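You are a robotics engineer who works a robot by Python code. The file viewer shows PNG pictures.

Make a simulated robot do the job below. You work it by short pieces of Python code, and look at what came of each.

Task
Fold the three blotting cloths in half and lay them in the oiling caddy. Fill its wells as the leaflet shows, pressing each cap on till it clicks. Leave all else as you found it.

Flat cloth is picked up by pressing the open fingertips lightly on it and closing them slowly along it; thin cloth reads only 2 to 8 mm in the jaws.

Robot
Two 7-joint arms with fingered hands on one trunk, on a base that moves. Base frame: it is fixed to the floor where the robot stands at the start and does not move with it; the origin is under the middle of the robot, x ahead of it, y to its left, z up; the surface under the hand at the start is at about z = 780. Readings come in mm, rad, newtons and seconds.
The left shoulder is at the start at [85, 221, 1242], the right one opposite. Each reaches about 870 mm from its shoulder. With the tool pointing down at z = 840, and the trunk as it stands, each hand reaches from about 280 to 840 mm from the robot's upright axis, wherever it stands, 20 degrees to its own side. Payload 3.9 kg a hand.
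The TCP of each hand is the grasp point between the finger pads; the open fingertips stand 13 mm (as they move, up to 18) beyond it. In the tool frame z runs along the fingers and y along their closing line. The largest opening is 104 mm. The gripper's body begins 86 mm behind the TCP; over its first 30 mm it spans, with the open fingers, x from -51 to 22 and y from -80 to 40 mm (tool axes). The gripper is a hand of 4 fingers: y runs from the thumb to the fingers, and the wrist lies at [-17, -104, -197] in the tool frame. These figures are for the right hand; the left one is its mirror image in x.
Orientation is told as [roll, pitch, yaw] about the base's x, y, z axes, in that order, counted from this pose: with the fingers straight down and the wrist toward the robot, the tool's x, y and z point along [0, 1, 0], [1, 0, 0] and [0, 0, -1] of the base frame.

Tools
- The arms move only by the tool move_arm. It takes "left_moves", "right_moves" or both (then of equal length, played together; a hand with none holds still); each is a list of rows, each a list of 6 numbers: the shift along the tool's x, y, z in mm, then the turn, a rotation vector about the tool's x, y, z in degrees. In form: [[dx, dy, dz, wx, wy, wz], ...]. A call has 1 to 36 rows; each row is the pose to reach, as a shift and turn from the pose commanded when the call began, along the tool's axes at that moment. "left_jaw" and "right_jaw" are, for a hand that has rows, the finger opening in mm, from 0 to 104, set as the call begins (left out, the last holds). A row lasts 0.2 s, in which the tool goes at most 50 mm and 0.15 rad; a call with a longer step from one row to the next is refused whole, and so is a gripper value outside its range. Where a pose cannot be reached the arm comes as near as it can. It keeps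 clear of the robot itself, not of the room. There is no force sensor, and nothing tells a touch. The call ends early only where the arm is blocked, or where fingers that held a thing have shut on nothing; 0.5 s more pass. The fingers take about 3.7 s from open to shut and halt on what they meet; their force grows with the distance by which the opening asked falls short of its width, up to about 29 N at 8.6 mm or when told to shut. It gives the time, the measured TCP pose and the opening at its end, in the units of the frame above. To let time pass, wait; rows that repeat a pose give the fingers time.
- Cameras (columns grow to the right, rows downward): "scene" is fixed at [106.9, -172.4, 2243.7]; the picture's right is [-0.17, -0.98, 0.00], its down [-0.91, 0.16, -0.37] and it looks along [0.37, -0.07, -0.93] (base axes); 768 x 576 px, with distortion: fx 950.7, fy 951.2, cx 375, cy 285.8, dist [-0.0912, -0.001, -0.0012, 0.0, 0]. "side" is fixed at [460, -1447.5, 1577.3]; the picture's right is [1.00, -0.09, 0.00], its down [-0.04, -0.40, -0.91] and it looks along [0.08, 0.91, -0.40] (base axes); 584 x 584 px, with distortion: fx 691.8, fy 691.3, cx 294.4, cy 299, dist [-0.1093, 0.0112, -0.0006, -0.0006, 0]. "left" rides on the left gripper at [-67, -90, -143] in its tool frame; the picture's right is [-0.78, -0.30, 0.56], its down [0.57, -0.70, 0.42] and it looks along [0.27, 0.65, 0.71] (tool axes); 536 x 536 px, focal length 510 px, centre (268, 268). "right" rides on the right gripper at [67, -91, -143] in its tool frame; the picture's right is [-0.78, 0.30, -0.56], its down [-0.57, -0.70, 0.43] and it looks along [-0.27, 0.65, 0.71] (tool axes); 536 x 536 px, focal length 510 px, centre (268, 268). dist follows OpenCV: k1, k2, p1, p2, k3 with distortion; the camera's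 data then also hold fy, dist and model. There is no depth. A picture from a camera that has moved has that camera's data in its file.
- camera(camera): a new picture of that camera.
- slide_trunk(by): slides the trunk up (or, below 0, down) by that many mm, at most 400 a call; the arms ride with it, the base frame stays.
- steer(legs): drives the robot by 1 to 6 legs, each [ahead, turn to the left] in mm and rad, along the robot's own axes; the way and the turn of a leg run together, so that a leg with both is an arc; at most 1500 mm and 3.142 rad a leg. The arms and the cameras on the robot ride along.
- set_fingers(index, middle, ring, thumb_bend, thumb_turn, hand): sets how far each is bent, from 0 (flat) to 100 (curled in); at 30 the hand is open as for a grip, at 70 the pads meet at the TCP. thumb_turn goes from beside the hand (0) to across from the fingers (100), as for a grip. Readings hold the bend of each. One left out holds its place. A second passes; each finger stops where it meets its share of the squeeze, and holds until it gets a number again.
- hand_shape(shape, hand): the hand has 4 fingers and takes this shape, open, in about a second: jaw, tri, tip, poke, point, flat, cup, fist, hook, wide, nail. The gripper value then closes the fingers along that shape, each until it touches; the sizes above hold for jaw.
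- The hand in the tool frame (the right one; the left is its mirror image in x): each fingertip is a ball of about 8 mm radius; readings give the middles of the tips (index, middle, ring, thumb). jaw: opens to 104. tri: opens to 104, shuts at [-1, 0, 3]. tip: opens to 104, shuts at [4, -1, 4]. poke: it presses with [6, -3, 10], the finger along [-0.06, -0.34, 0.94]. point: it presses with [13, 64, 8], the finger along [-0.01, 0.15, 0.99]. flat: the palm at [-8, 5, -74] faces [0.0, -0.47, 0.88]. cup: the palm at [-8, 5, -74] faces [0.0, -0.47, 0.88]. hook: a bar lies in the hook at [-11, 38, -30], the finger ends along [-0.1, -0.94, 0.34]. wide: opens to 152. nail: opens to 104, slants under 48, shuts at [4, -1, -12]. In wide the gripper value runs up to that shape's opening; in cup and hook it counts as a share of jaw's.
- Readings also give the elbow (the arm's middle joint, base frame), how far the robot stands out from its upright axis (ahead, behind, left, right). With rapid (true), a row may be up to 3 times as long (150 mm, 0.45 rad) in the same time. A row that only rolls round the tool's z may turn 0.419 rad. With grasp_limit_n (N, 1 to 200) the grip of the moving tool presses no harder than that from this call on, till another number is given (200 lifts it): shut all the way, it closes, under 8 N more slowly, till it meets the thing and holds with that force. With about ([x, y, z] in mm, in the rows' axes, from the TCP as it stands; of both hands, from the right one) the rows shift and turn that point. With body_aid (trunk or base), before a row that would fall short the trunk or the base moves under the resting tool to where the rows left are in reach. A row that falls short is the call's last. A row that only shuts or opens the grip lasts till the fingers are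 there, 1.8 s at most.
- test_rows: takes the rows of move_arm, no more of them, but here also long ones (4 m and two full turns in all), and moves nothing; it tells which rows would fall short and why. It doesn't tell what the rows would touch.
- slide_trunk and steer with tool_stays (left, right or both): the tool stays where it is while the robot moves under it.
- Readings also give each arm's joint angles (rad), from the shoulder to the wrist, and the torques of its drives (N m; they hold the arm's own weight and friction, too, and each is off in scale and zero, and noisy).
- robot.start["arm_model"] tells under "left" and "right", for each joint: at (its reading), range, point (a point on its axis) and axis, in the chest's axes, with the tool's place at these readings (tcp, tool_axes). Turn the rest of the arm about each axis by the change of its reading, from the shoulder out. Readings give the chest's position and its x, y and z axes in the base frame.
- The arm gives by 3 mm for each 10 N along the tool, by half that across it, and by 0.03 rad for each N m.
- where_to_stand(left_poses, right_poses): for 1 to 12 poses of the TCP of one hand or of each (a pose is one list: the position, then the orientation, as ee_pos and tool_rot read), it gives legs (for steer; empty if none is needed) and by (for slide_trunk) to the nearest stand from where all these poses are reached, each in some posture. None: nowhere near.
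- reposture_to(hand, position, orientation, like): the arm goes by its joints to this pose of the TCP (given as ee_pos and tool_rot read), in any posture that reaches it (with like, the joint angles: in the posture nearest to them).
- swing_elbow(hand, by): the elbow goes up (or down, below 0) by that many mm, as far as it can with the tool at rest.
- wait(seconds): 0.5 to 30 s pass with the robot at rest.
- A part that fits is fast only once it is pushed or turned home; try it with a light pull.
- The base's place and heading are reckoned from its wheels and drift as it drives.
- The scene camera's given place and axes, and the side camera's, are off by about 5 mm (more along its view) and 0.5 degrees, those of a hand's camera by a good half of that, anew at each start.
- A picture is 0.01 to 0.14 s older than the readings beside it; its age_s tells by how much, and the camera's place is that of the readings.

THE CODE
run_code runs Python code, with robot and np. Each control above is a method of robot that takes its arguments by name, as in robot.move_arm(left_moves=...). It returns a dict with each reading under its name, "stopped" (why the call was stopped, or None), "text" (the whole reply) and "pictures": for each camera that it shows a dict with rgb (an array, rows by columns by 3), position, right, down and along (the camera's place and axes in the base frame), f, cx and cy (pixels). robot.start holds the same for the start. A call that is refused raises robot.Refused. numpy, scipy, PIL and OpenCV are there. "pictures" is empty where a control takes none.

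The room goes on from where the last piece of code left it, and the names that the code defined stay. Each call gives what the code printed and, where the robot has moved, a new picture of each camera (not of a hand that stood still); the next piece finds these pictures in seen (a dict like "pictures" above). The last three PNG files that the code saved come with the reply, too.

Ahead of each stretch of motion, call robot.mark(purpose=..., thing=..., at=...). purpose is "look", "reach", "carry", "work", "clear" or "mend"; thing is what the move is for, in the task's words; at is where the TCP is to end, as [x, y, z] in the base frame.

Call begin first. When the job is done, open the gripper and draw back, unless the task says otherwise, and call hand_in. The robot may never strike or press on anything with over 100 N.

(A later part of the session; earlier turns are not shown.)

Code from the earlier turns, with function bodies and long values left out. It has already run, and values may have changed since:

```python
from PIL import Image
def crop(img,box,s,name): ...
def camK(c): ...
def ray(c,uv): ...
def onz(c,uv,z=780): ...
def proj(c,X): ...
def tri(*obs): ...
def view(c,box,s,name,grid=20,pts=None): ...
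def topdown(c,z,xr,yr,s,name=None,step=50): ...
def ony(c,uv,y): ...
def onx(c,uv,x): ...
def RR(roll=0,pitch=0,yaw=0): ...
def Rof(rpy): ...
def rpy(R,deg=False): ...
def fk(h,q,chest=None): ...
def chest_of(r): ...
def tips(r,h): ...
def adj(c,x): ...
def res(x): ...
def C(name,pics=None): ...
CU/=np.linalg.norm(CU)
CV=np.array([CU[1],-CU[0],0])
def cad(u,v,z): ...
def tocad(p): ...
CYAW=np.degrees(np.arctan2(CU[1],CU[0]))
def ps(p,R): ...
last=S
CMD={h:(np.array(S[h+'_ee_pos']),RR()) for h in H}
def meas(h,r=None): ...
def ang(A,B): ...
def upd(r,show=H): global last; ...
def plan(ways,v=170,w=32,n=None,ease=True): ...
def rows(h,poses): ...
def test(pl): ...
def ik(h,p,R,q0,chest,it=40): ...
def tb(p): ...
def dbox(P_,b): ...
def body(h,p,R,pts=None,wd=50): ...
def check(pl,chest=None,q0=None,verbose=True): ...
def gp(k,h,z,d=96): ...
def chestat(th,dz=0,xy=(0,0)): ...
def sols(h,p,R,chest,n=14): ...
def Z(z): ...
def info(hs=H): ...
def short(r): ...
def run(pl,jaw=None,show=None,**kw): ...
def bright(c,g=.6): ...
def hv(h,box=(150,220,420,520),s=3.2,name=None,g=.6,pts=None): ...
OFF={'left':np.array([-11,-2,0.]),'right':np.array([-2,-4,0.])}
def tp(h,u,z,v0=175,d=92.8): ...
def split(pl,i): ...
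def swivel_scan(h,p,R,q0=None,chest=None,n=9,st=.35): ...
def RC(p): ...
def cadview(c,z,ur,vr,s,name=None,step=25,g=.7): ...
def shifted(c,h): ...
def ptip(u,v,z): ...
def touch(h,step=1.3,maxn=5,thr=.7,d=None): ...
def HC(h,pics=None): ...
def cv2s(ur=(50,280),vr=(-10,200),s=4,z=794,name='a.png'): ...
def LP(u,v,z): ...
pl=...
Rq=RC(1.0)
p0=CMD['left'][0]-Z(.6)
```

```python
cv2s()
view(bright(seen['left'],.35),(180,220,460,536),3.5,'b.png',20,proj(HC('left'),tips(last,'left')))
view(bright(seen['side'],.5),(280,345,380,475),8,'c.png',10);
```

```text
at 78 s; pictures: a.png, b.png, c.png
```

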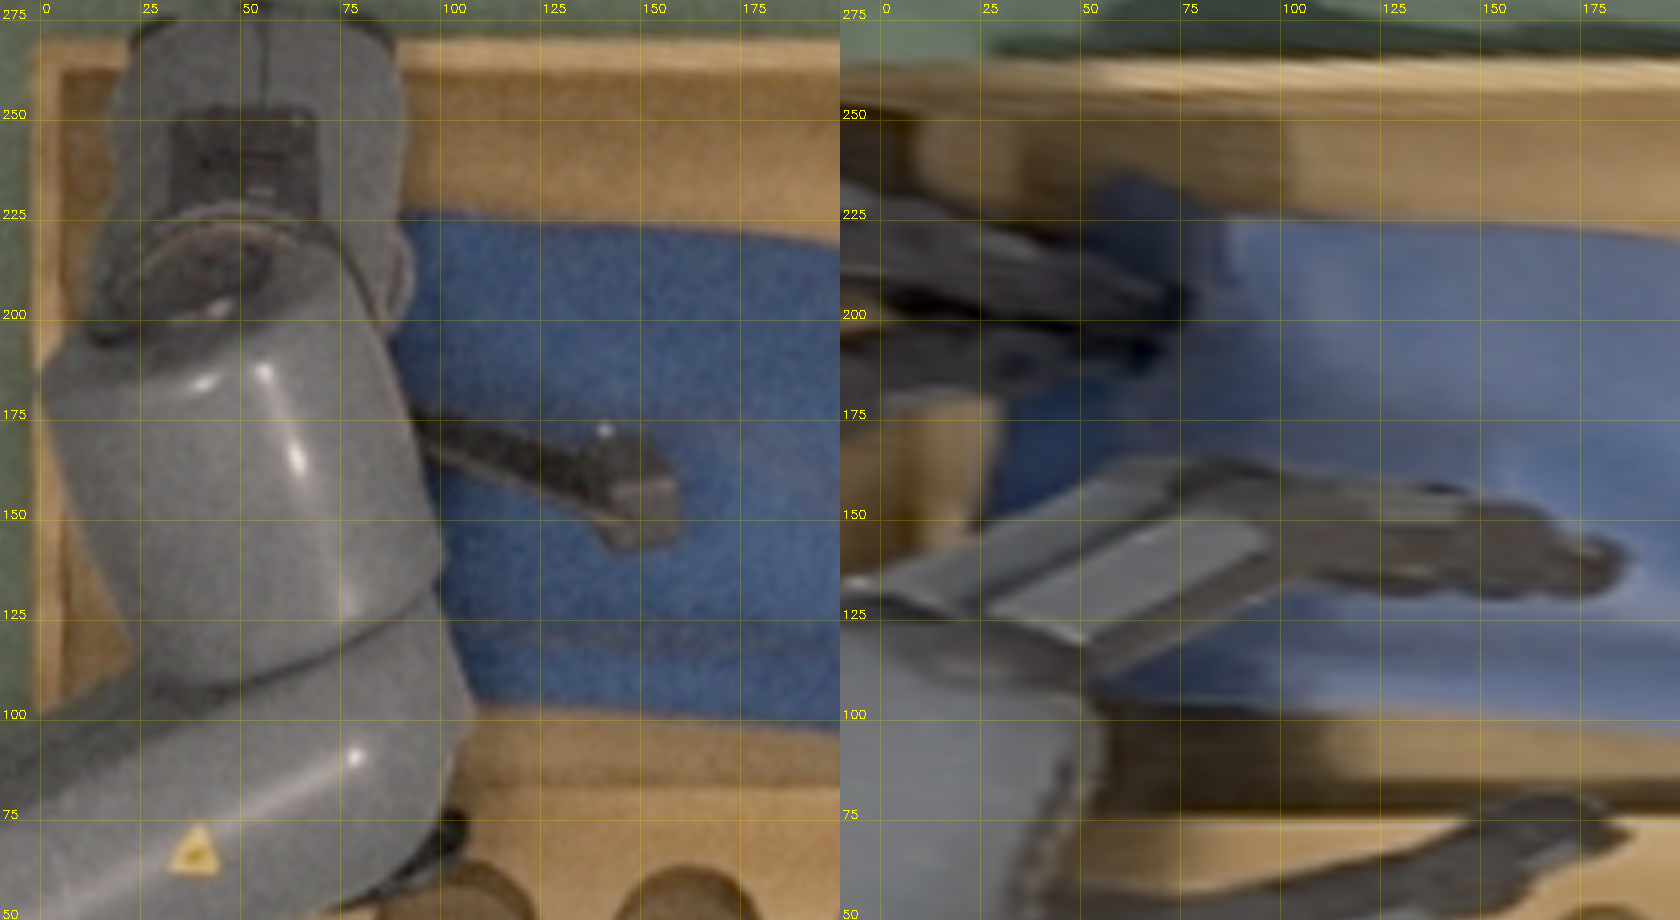

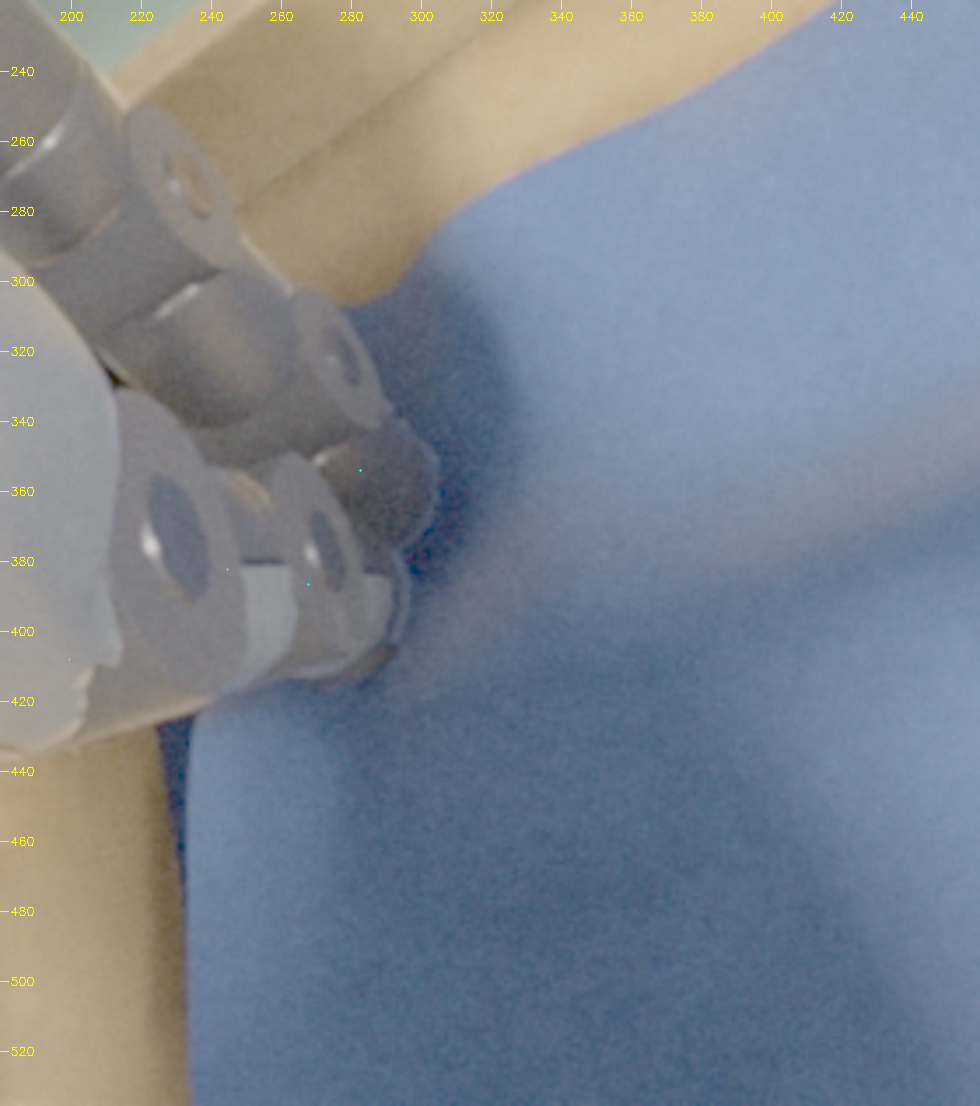

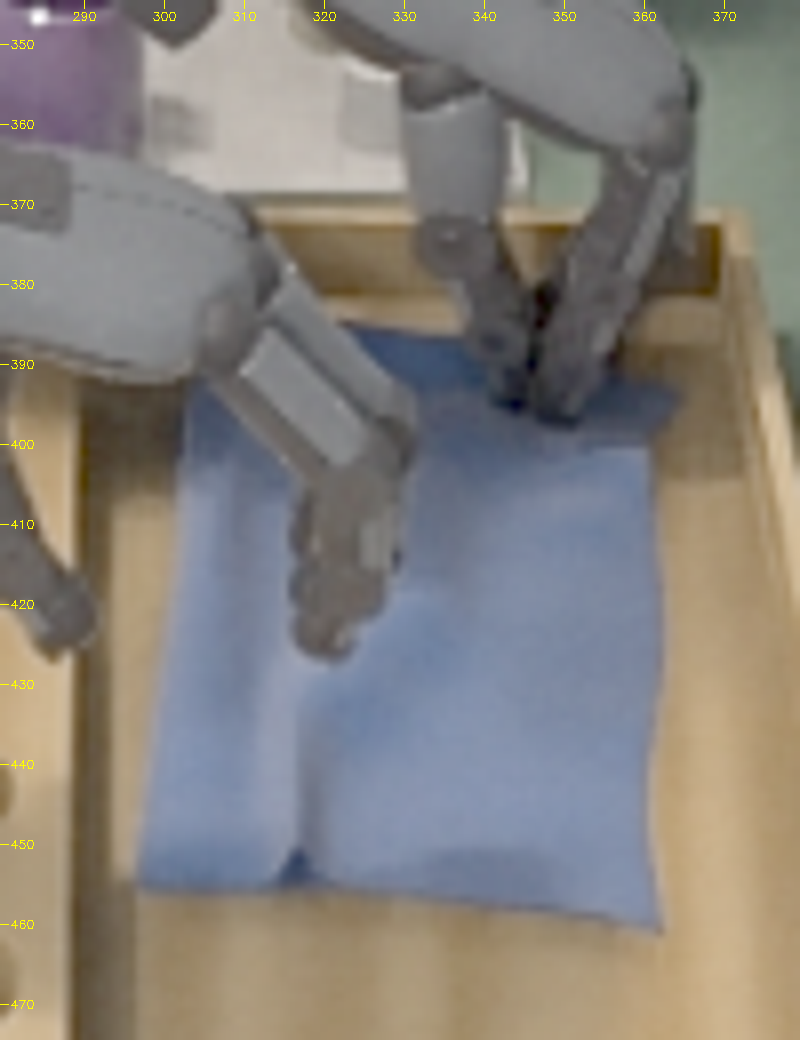

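```python
p0=CMD['left'][0]
Rp=RC(2)
r=run(plan({'left':[(p0+Z(14),Rq),(LP(163,56,832),Rp)]},v=90),grasp_limit_n=200)
r=upd(robot.hand_shape(shape='point',hand='left'),['left']);info(['left'])
```

```text
t=79.3 left [ 643.8 -189.   830.7] [ 0.  -1.8 -5.4] w 0.0 err [ 0.   0.2 -1.3] 0.23 elb [371.0, 145.1, 1012.1]
t=80.9 left [ 643.7 -189.5  830.8] [ 0.1 -1.8 -5.4] w 0.0 err [-0.1 -0.3 -1.2] 0.25 elb [371.0, 145.1, 1012.1]
left [[-13.3, 64.9, -1.5], [10.6, -8.5, -50.0], [30.1, -10.8, -58.8], [-20.8, 32.0, -25.9]] [27.0, 96.0, 98.0, 94.0, 83.0] tq [17.55, 0.15, 5.74, 5.77, -1.37, 0.3, -0.03]
at 81 s; pictures: scene, left, side
```

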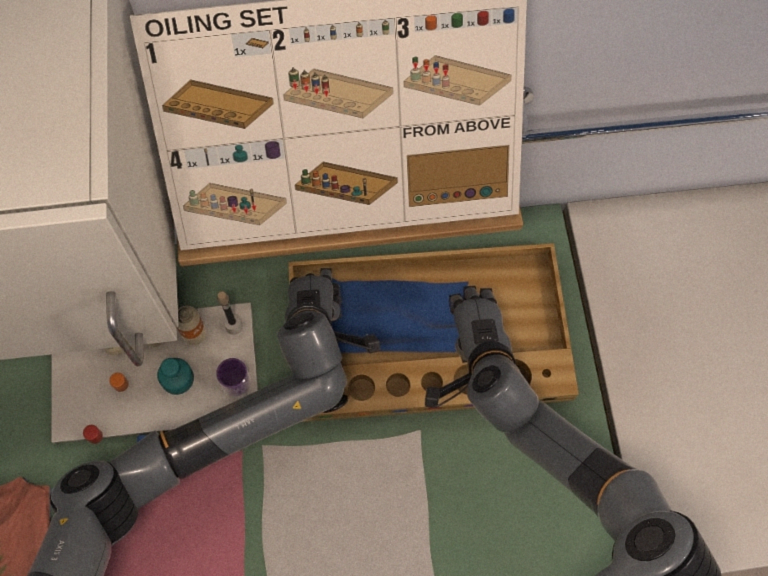

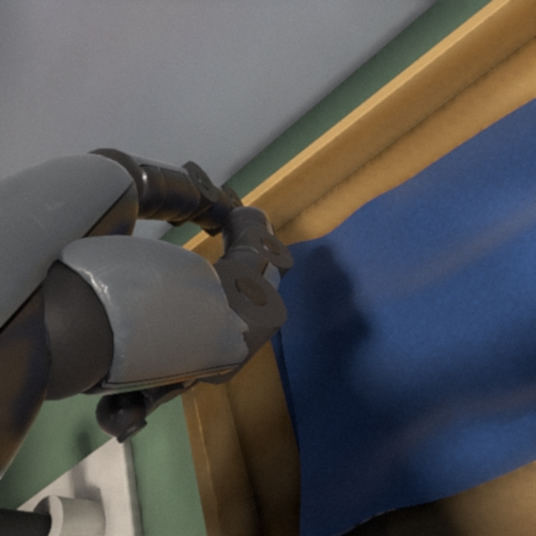

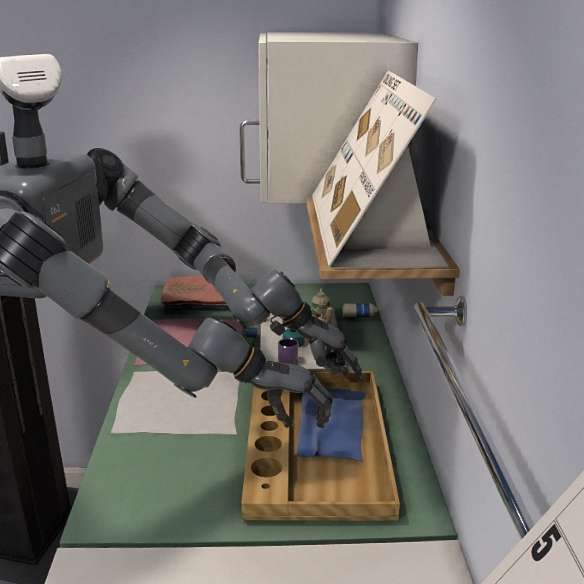

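```python
cv2s()
cadview(shifted(HC('left'),'left'),792,(50,280),(-10,200),4.5,'b.png',g=.45);info(['left'])
```

```text
left [[-13.3, 64.9, -1.5], [10.6, -8.5, -50.0], [30.1, -10.8, -58.8], [-20.8, 32.0, -25.9]] [27.0, 96.0, 98.0, 94.0, 83.0] tq [17.55, 0.15, 5.74, 5.77, -1.37, 0.3, -0.03]
at 81 s; pictures: a.png, b.png
```

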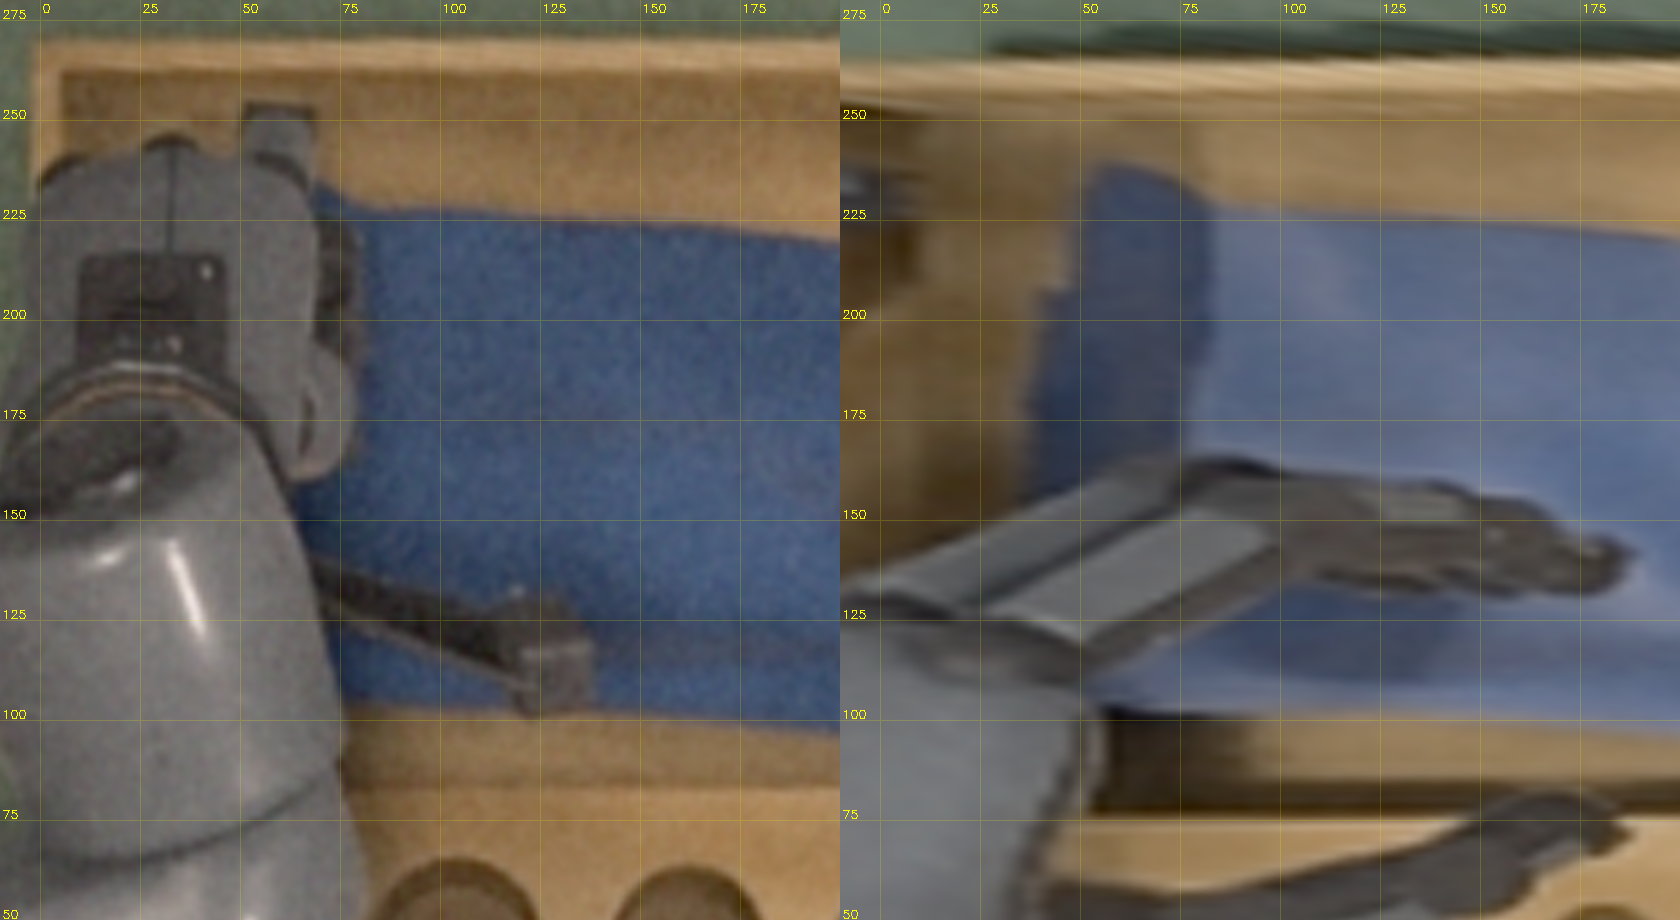

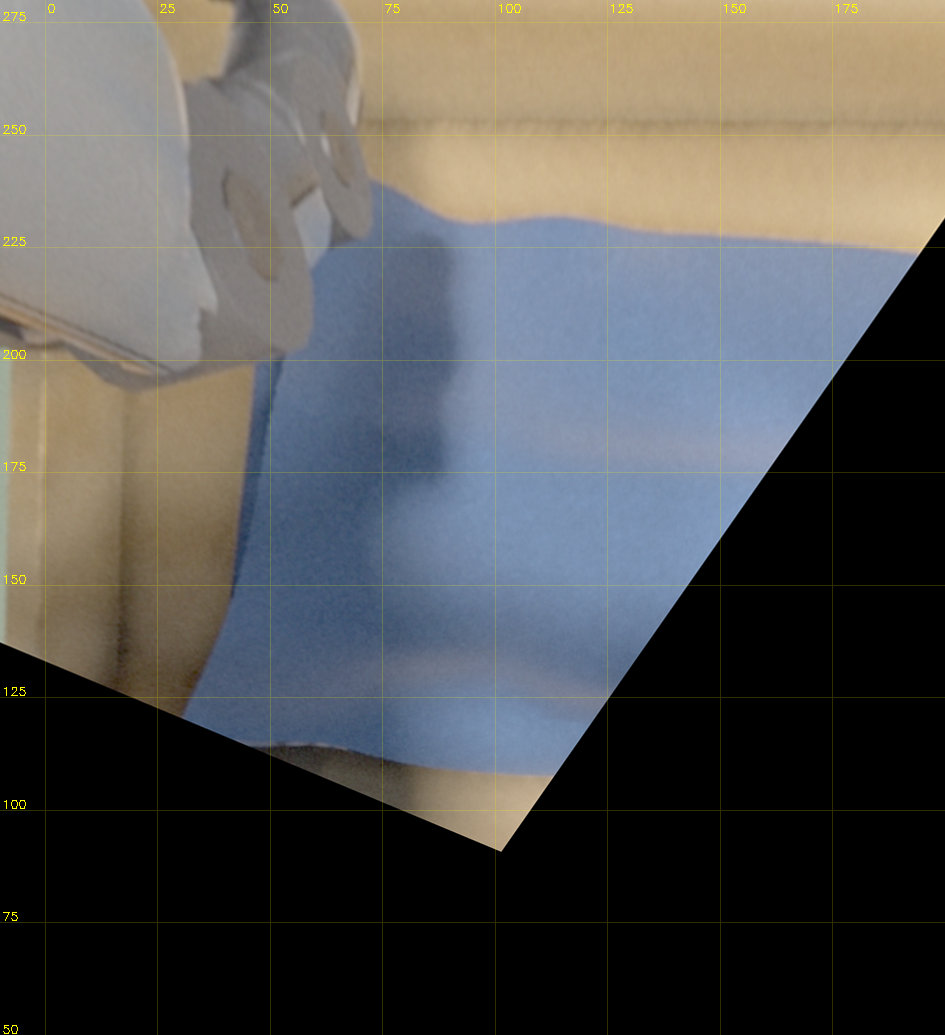

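```python
tipL=np.array(last['left_fingertips'][0])
def ptip(u,v,z): return LP(u,v,z)-Rp@tipL
r=run(plan({'left':[(ptip(235,68,815),Rp),(ptip(235,68,803.5),Rp)]},v=70));print(tips(r,'left')[0])
ok=touch('left',1.5,4)
if ok:
    p0=CMD['left'][0]
    r=run(plan({'left':[(p0-CU*52-CV*9,Rp)]},v=35));print(tocad(tips(r,'left')[0]-OFF['left']))
```

```text
t=82.3 left [ 651.2 -189.2  798.4] [ 0.1 -1.8 -5.4] w 96.1 err [ 0.2 -0.6 -1.3] 0.25 elb [364.9, 137.9, 1007.2]
[ 713.3 -208.3  800. ]
left z [ 651.4 -189.3  797.2] give 0.3 [29.0, 100.0, 100.0, 100.0, 87.0] [16.31, -0.81, 5.17, 6.25, -1.37, 0.28, 0.02]
left z [ 650.3 -189.3  796.4] give 1.0 [28.0, 100.0, 100.0, 100.0, 87.0] [14.92, 0.04, 4.22, 5.47, -0.94, 0.18, -0.03]
t=85.7 left [ 600.7 -175.5  796.7] [-0.2 -2.4 -5.3] w 0.0 err [ 0.6 -0.7 -0. ] 0.45 elb [351.0, 172.0, 986.1]
[181.6  58.2 799.1]
at 86 s; pictures: scene, left, side
```

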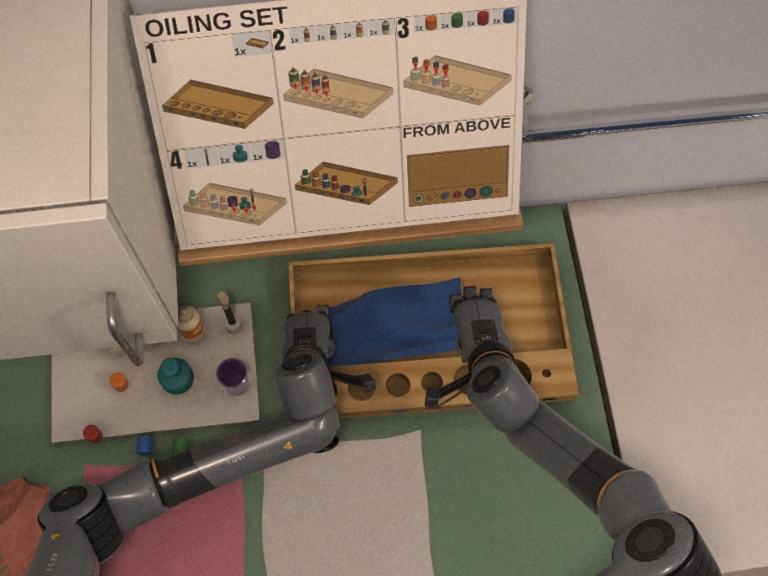

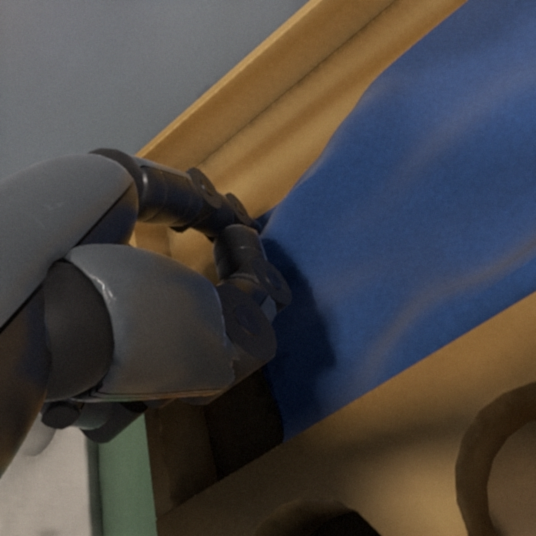

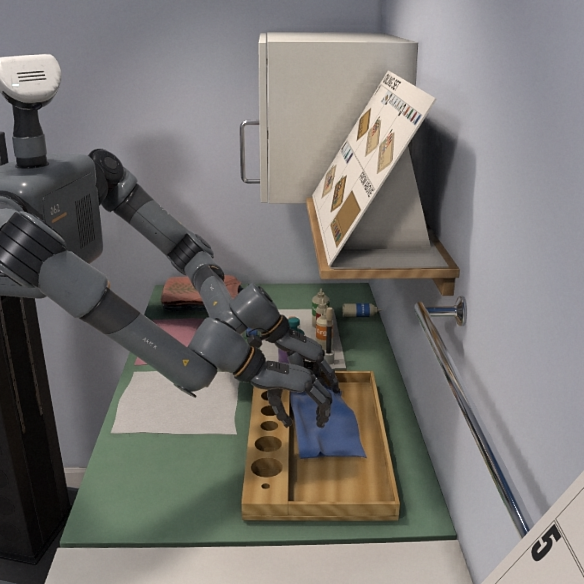

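```python
cv2s()
view(bright(seen['left'],.4),(180,140,460,480),3.2,'b.png',20,proj(HC('left'),tips(last,'left')))
view(bright(seen['side'],.5),(280,345,380,475),8,'c.png',10);
```

```text
at 86 s; pictures: a.png, b.png, c.png
```

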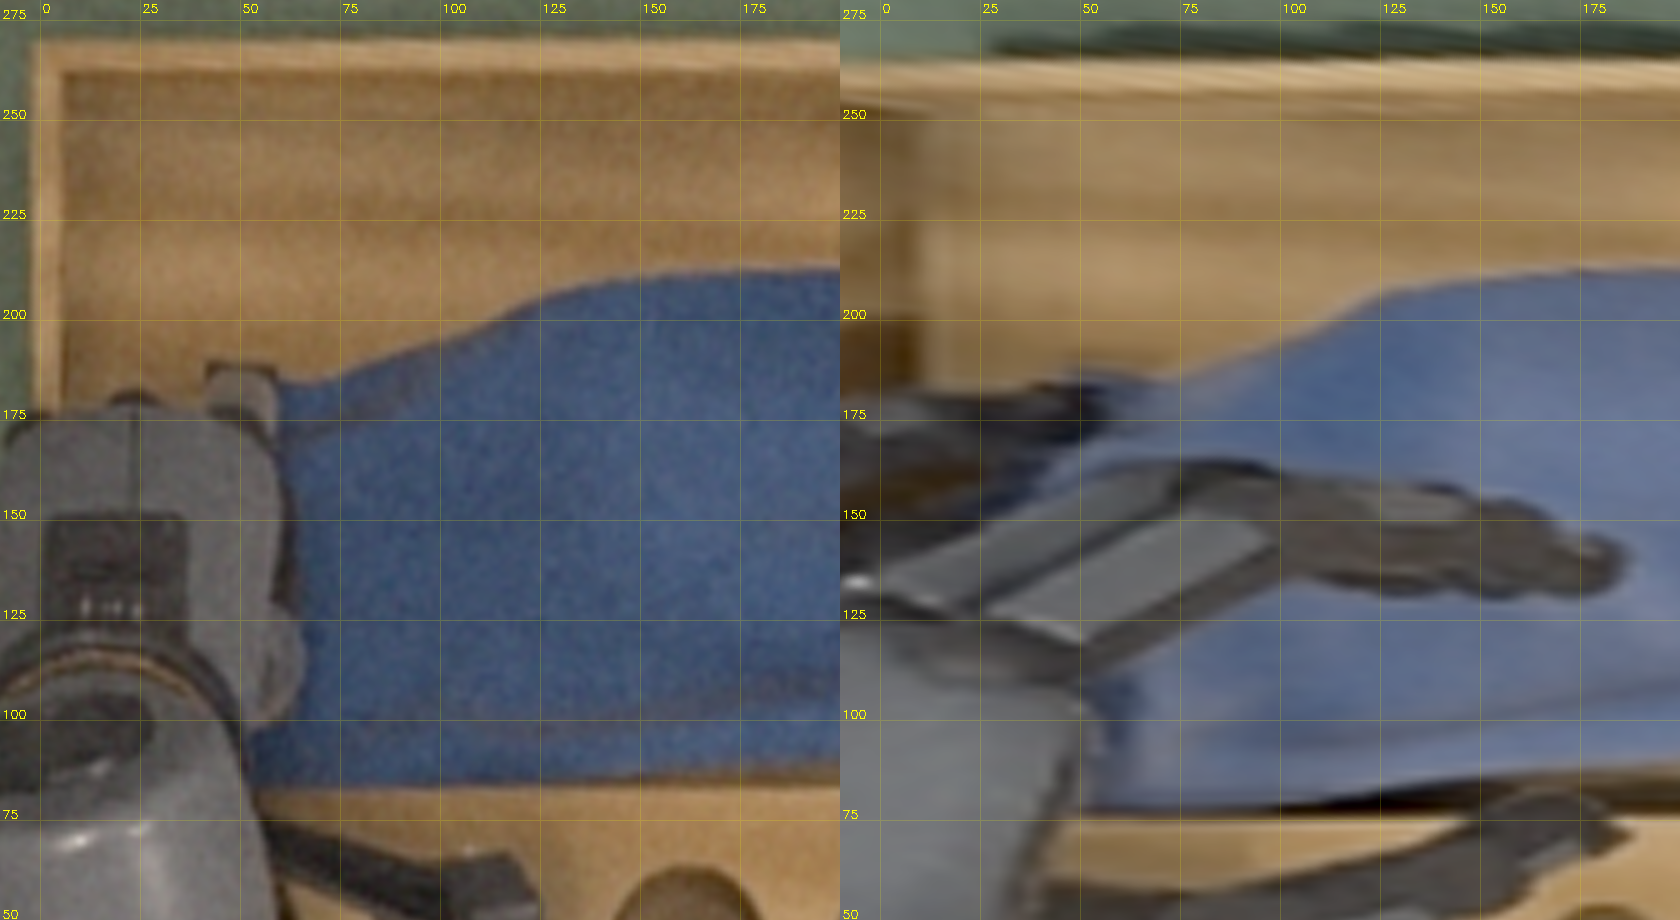

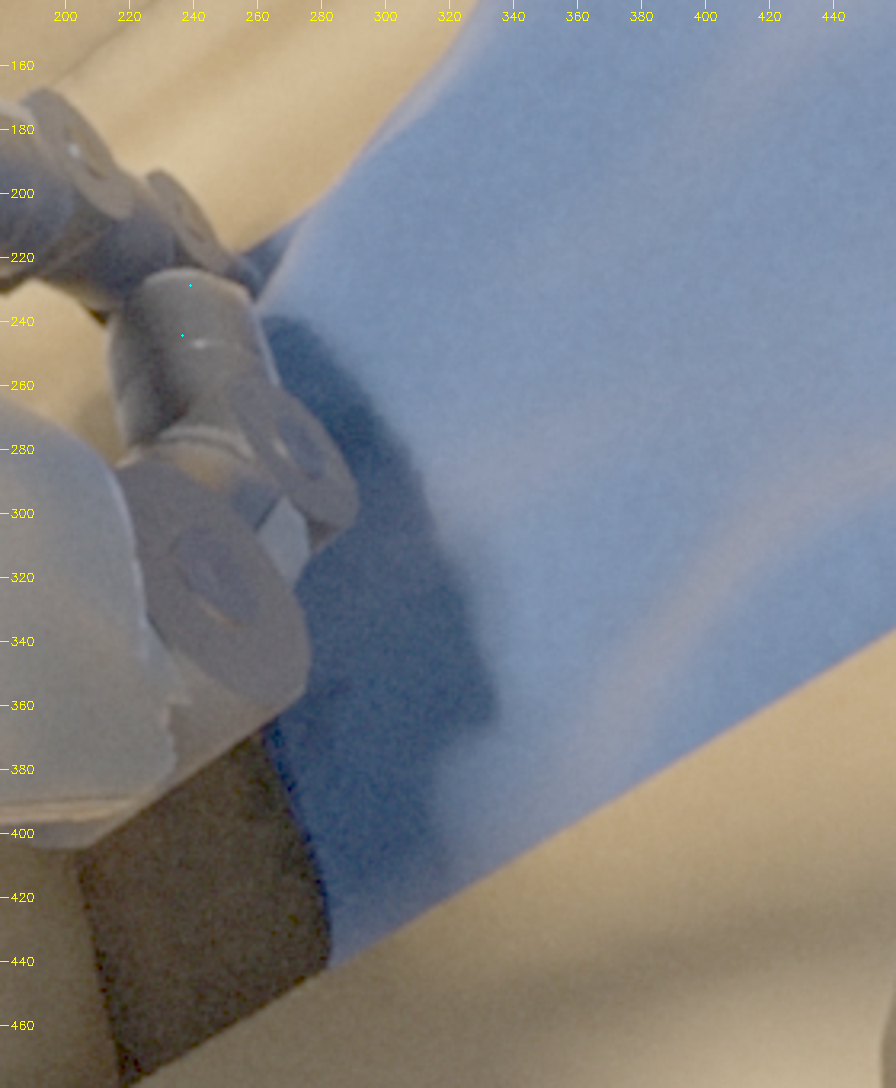

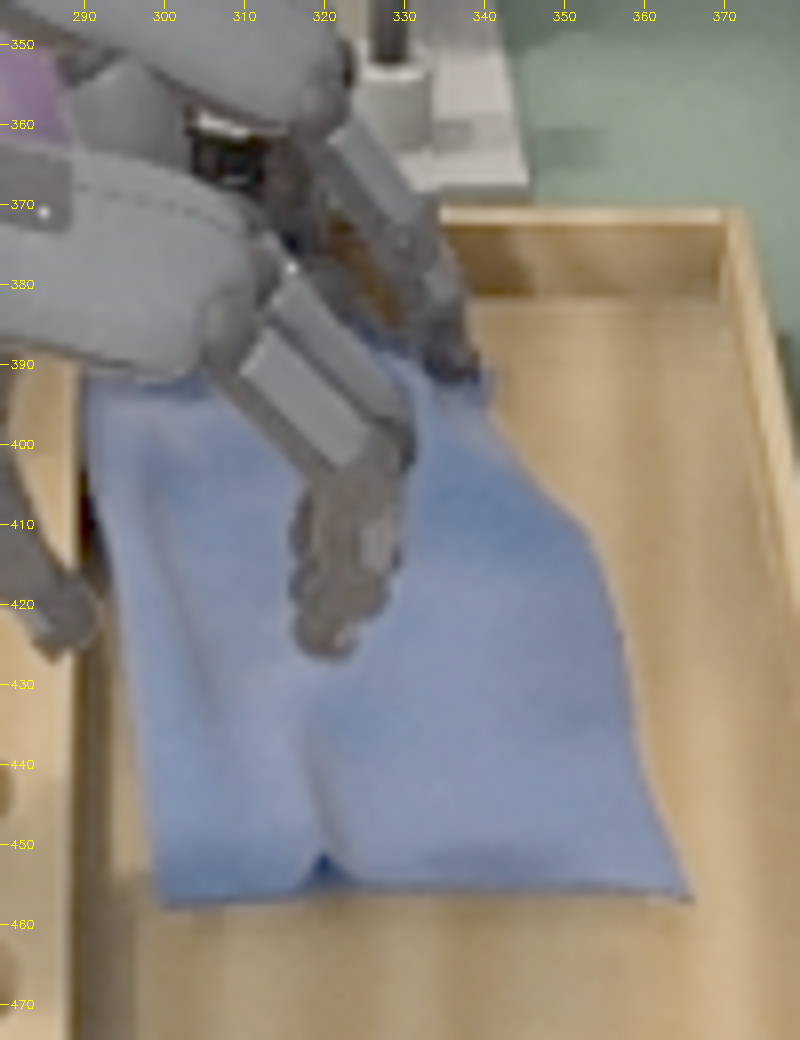

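```python
p0=CMD['left'][0]
pl={'left':[(p0+Z(z)+CU*u,Rp) for u,z in[(-1,2.5),(-4,4),(-8,4),(-11,2.5),(-11,.8),(-11,.5)]]}
p1=pl['left'][-1][0];pl['left']+=[(p1+CU*u+CV*u*.1,Rp) for u in(2,6,12,19,26,32,37,40)]
r=run(pl);print(tocad(tips(r,'left')[0]-OFF['left']))
```

```text
t=88.8 left [ 628.3 -182.   796.7] [-0.1 -2.2 -5.3] w 0.0 err [-0.3 -0.5 -0.5] 0.27 elb [358.0, 155.0, 995.0]
[209.7  62.1 798.9]
at 89 s; pictures: scene, left, side
```

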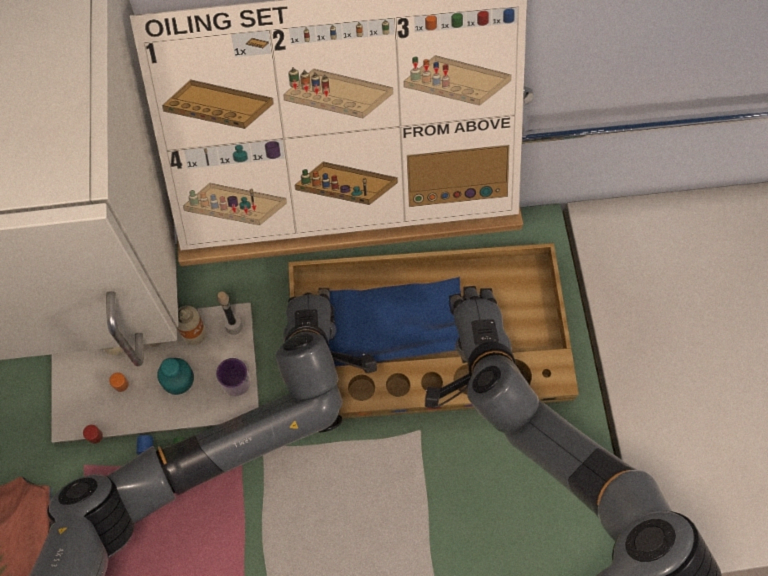

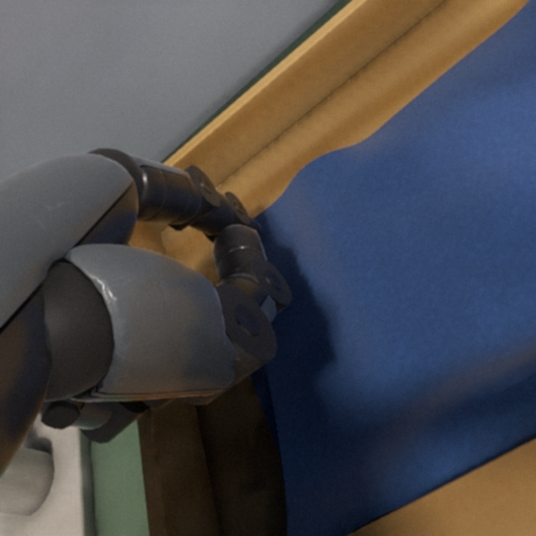

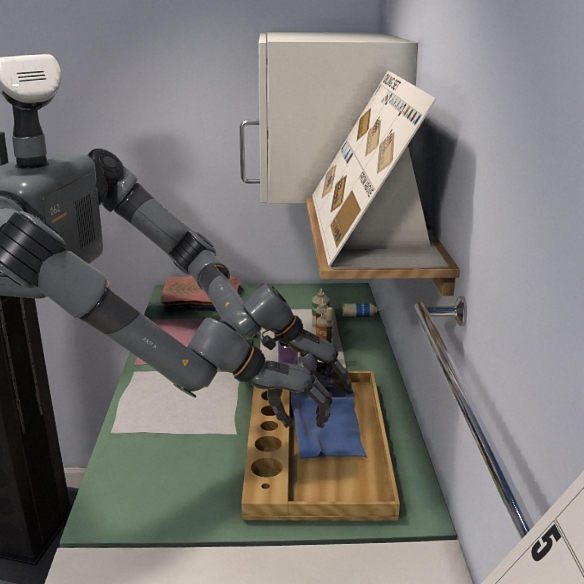

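```python
cv2s()
view(bright(seen['left'],.4),(180,140,460,480),3.2,'b.png',20,proj(HC('left'),tips(last,'left')))
view(bright(seen['side'],.5),(280,345,380,475),8,'c.png',10);
```

```text
at 89 s; pictures: a.png, b.png, c.png
```

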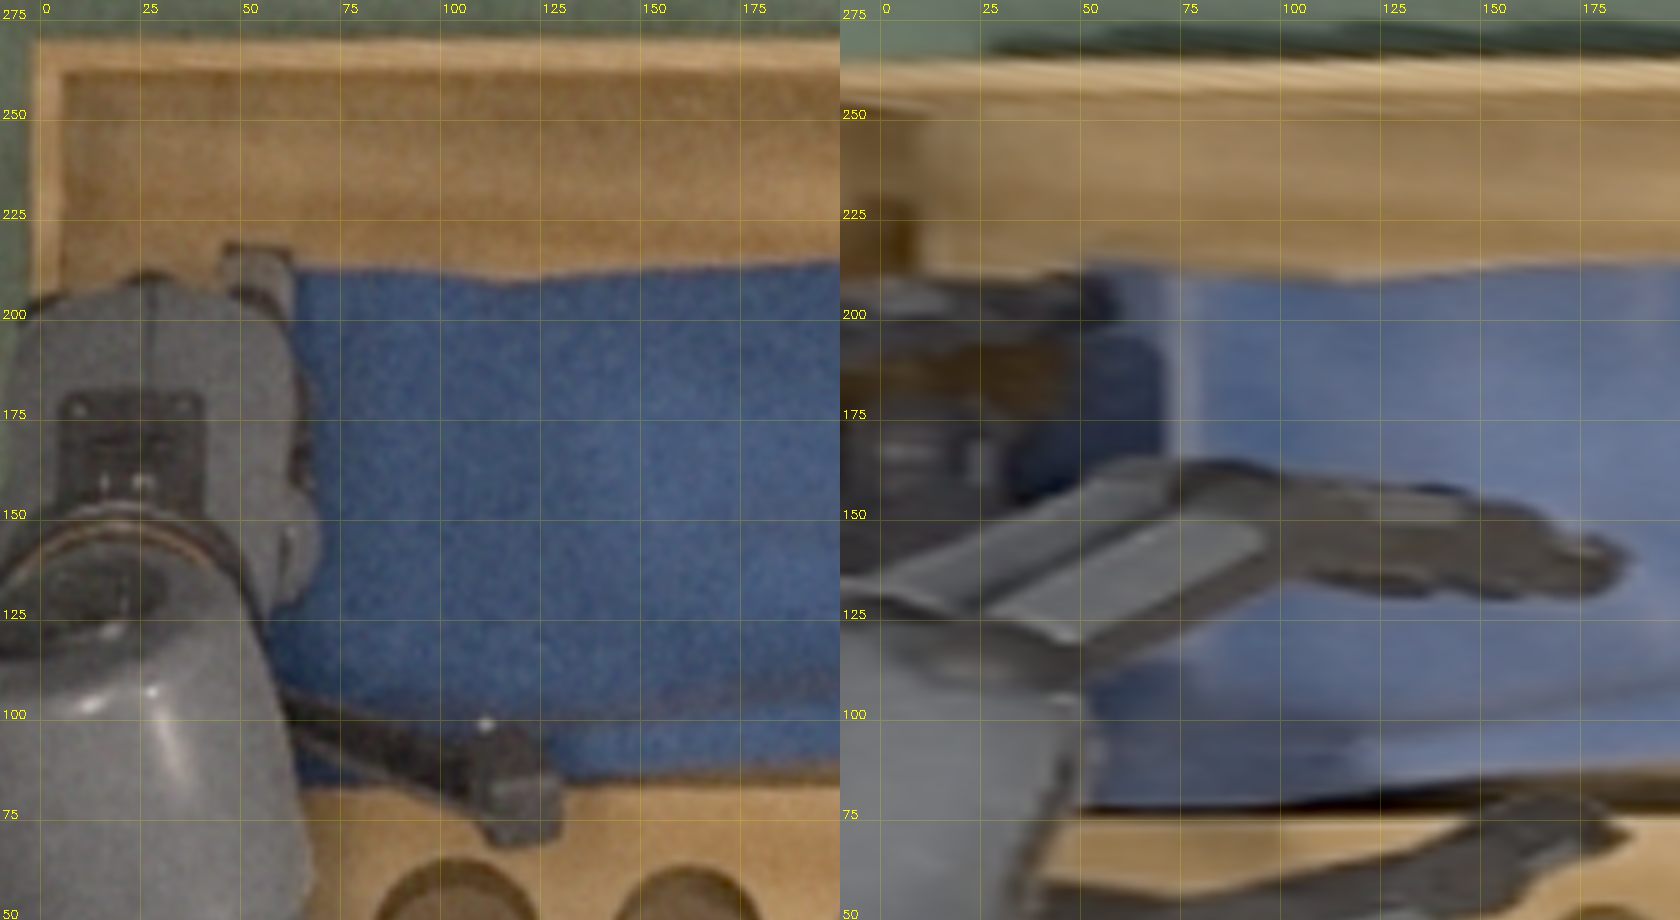

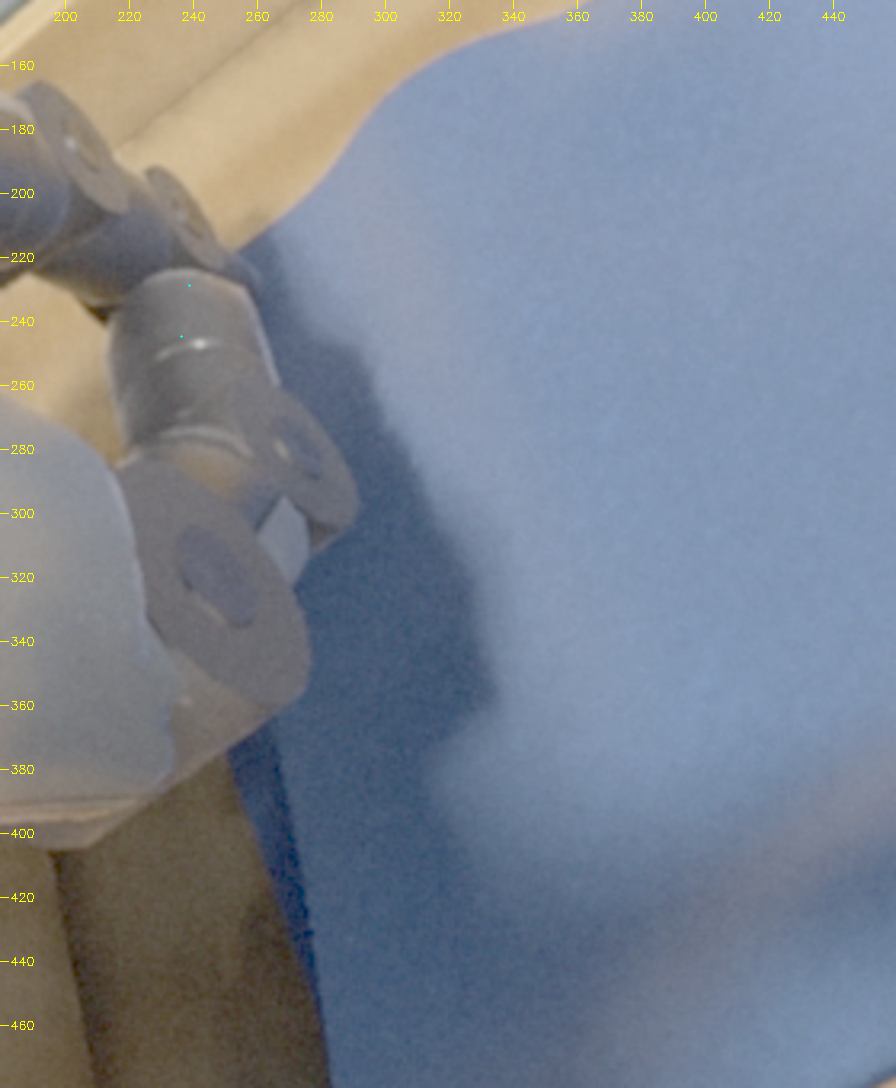

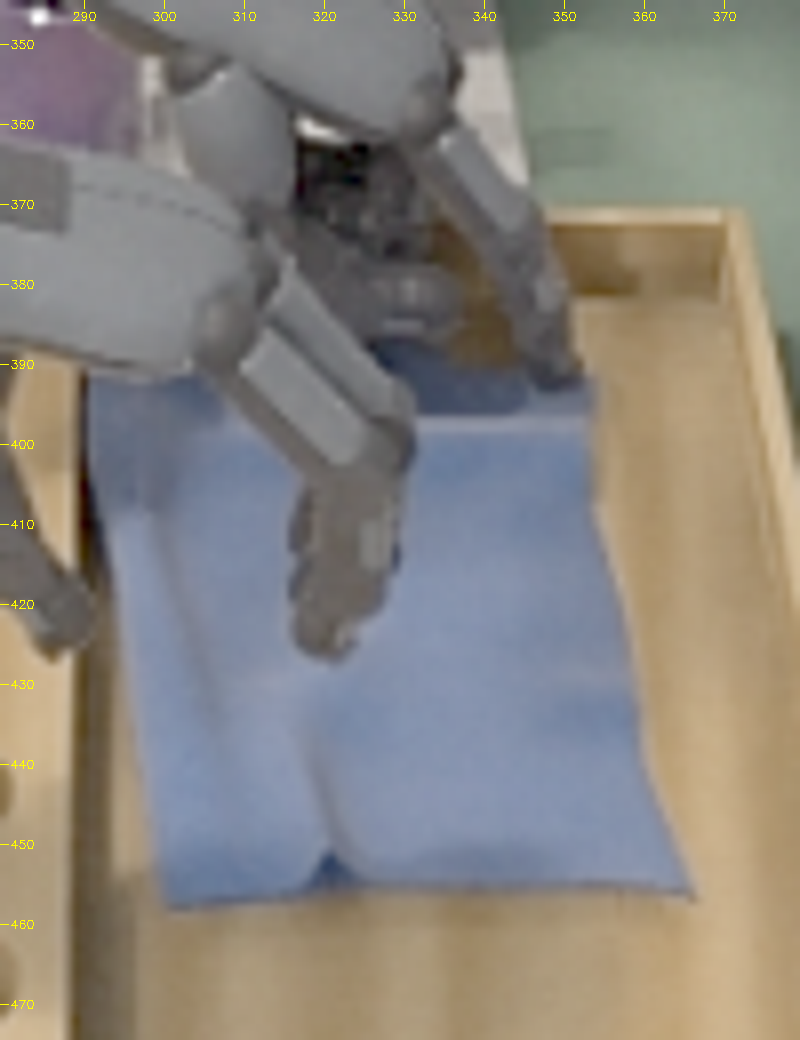

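```python
p0=CMD['left'][0]
RL=RR(0,-2,CYAW-15)
tipL=np.array(last['left_fingertips'][0])
def ltip(u,v,z): return LP(u,v,z)-RL@tipL
r=run(plan({'left':[(p0+Z(14),Rp),(ltip(150,42,836),RL)]},v=90))
r=upd(robot.hand_shape(shape='point',hand='right'),['right']);info()
```

```text
t=90.7 left [ 577.3 -141.   832.9] [ -0.2  -1.9 -20.2] w 96.1 err [-0.1  0.  -1.2] 0.24 elb [350.0, 236.1, 989.8]
t=92.3 right [ 576.7 -397.9  877.4] [  0.1 -15.9  -5.4] w 0.0 err [-0.5 -1.  -2.6] 0.13 elb [156.0, -490.1, 1243.0]
left [[-12.0, 62.8, 0.3], [10.6, -7.2, -55.7], [30.1, -9.5, -61.1], [-18.7, 29.6, -25.5]] [30.0, 100.0, 100.0, 100.0, 87.0] tq [14.09, 0.4, 6.63, 6.17, -1.35, 0.38, -0.01]
right [[13.9, 65.9, -1.4], [-11.6, -8.1, -49.3], [-29.8, -10.3, -55.9], [21.8, 32.8, -26.6]] [27.0, 96.0, 97.0, 95.0, 83.0] tq [23.42, 4.83, 8.5, -2.89, 0.0, -0.34, 0.15]
at 92 s; pictures: scene, right, left, side
```

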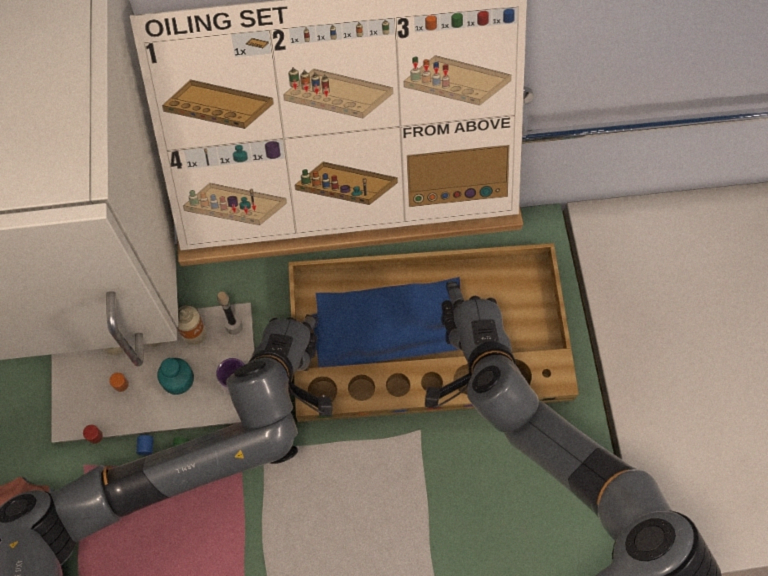

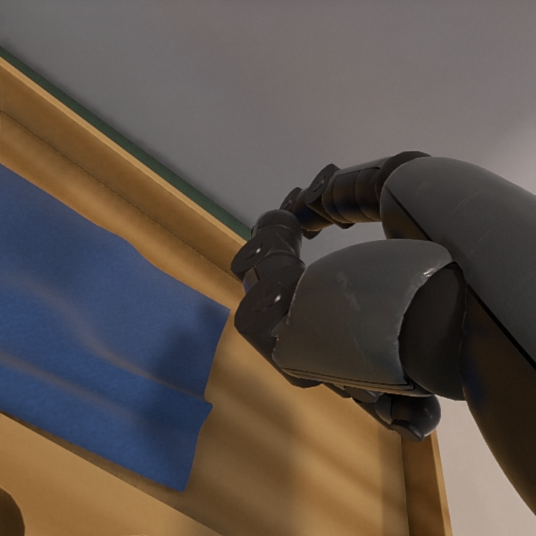

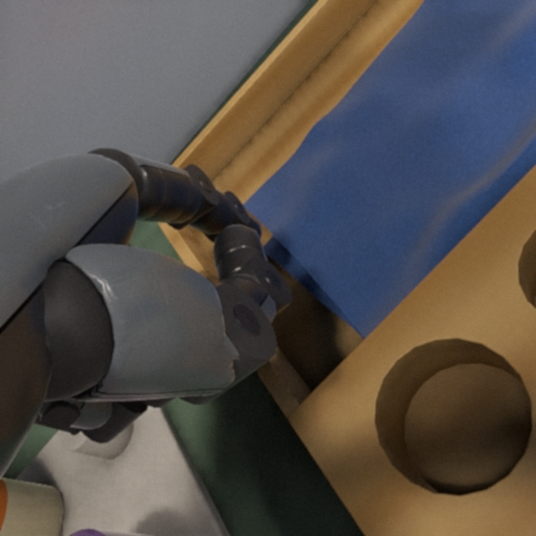

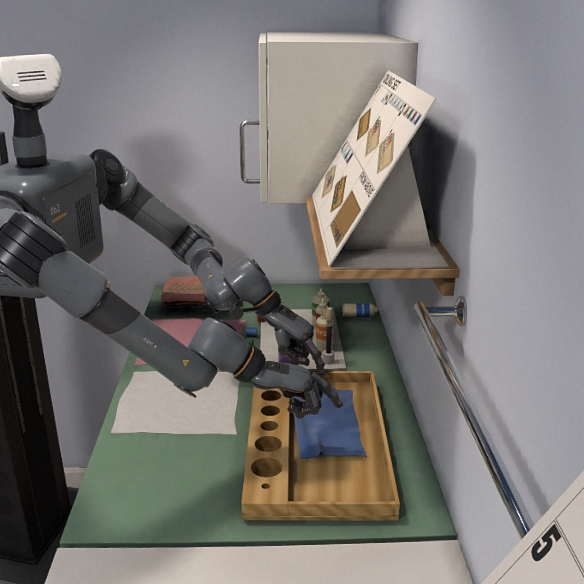

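```python
cv2s()
cadview(shifted(HC('left'),'left'),792,(50,280),(-10,200),4.5,'b.png',g=.4)
RRt=RR(0,-2,CYAW+55);tipR=np.array([13.2,64.5,-.5])
def RP(u,v,z): return cad(u,v,z)+OFF['right']
def rtip(u,v,z): return RP(u,v,z)-RRt@tipR
pl=plan({'left':[(ltip(170,48,815),RL),(ltip(190,48,800),RL),(ltip(190,48,800),RL),(ltip(228,48,800),RL)],'right':[(rtip(150,170,865),RR(0,-8,CYAW+35)),(rtip(140,92,835),RRt),(rtip(140,92,805),RRt),(rtip(140,92,805),RRt)]},v=110)
check(pl);test(pl)
```

```text
left N 15 ikerr 0.2 q [0.76, 0.43, -0.99, 1.38, 0.3, -1.08, 1.04] elb [ 368.7  194.8 1005.2] {}
right N 15 ikerr 0.2 q [1.32, 0.77, -1.91, 1.04, -0.33, 0.56, 1.71] elb [ 234.2 -430.  1156.8] {}
arm-arm (63, 11)
test 15 every row is in reach
left fingertips at the last pose, as now bent (base frame): [[709.0, -189.0, 799.0], [650.0, -141.0, 852.0], [653.0, -122.0, 857.0], [675.0, -183.0, 824.0]]
right fingertips at the last pose, as now bent (base frame): [[627.0, -225.0, 803.0], [596.0, -298.0, 849.0], [609.0, -312.0, 856.0], [599.0, -246.0, 828.0]]
at 92 s; pictures: scene, side, a.png, b.png
```

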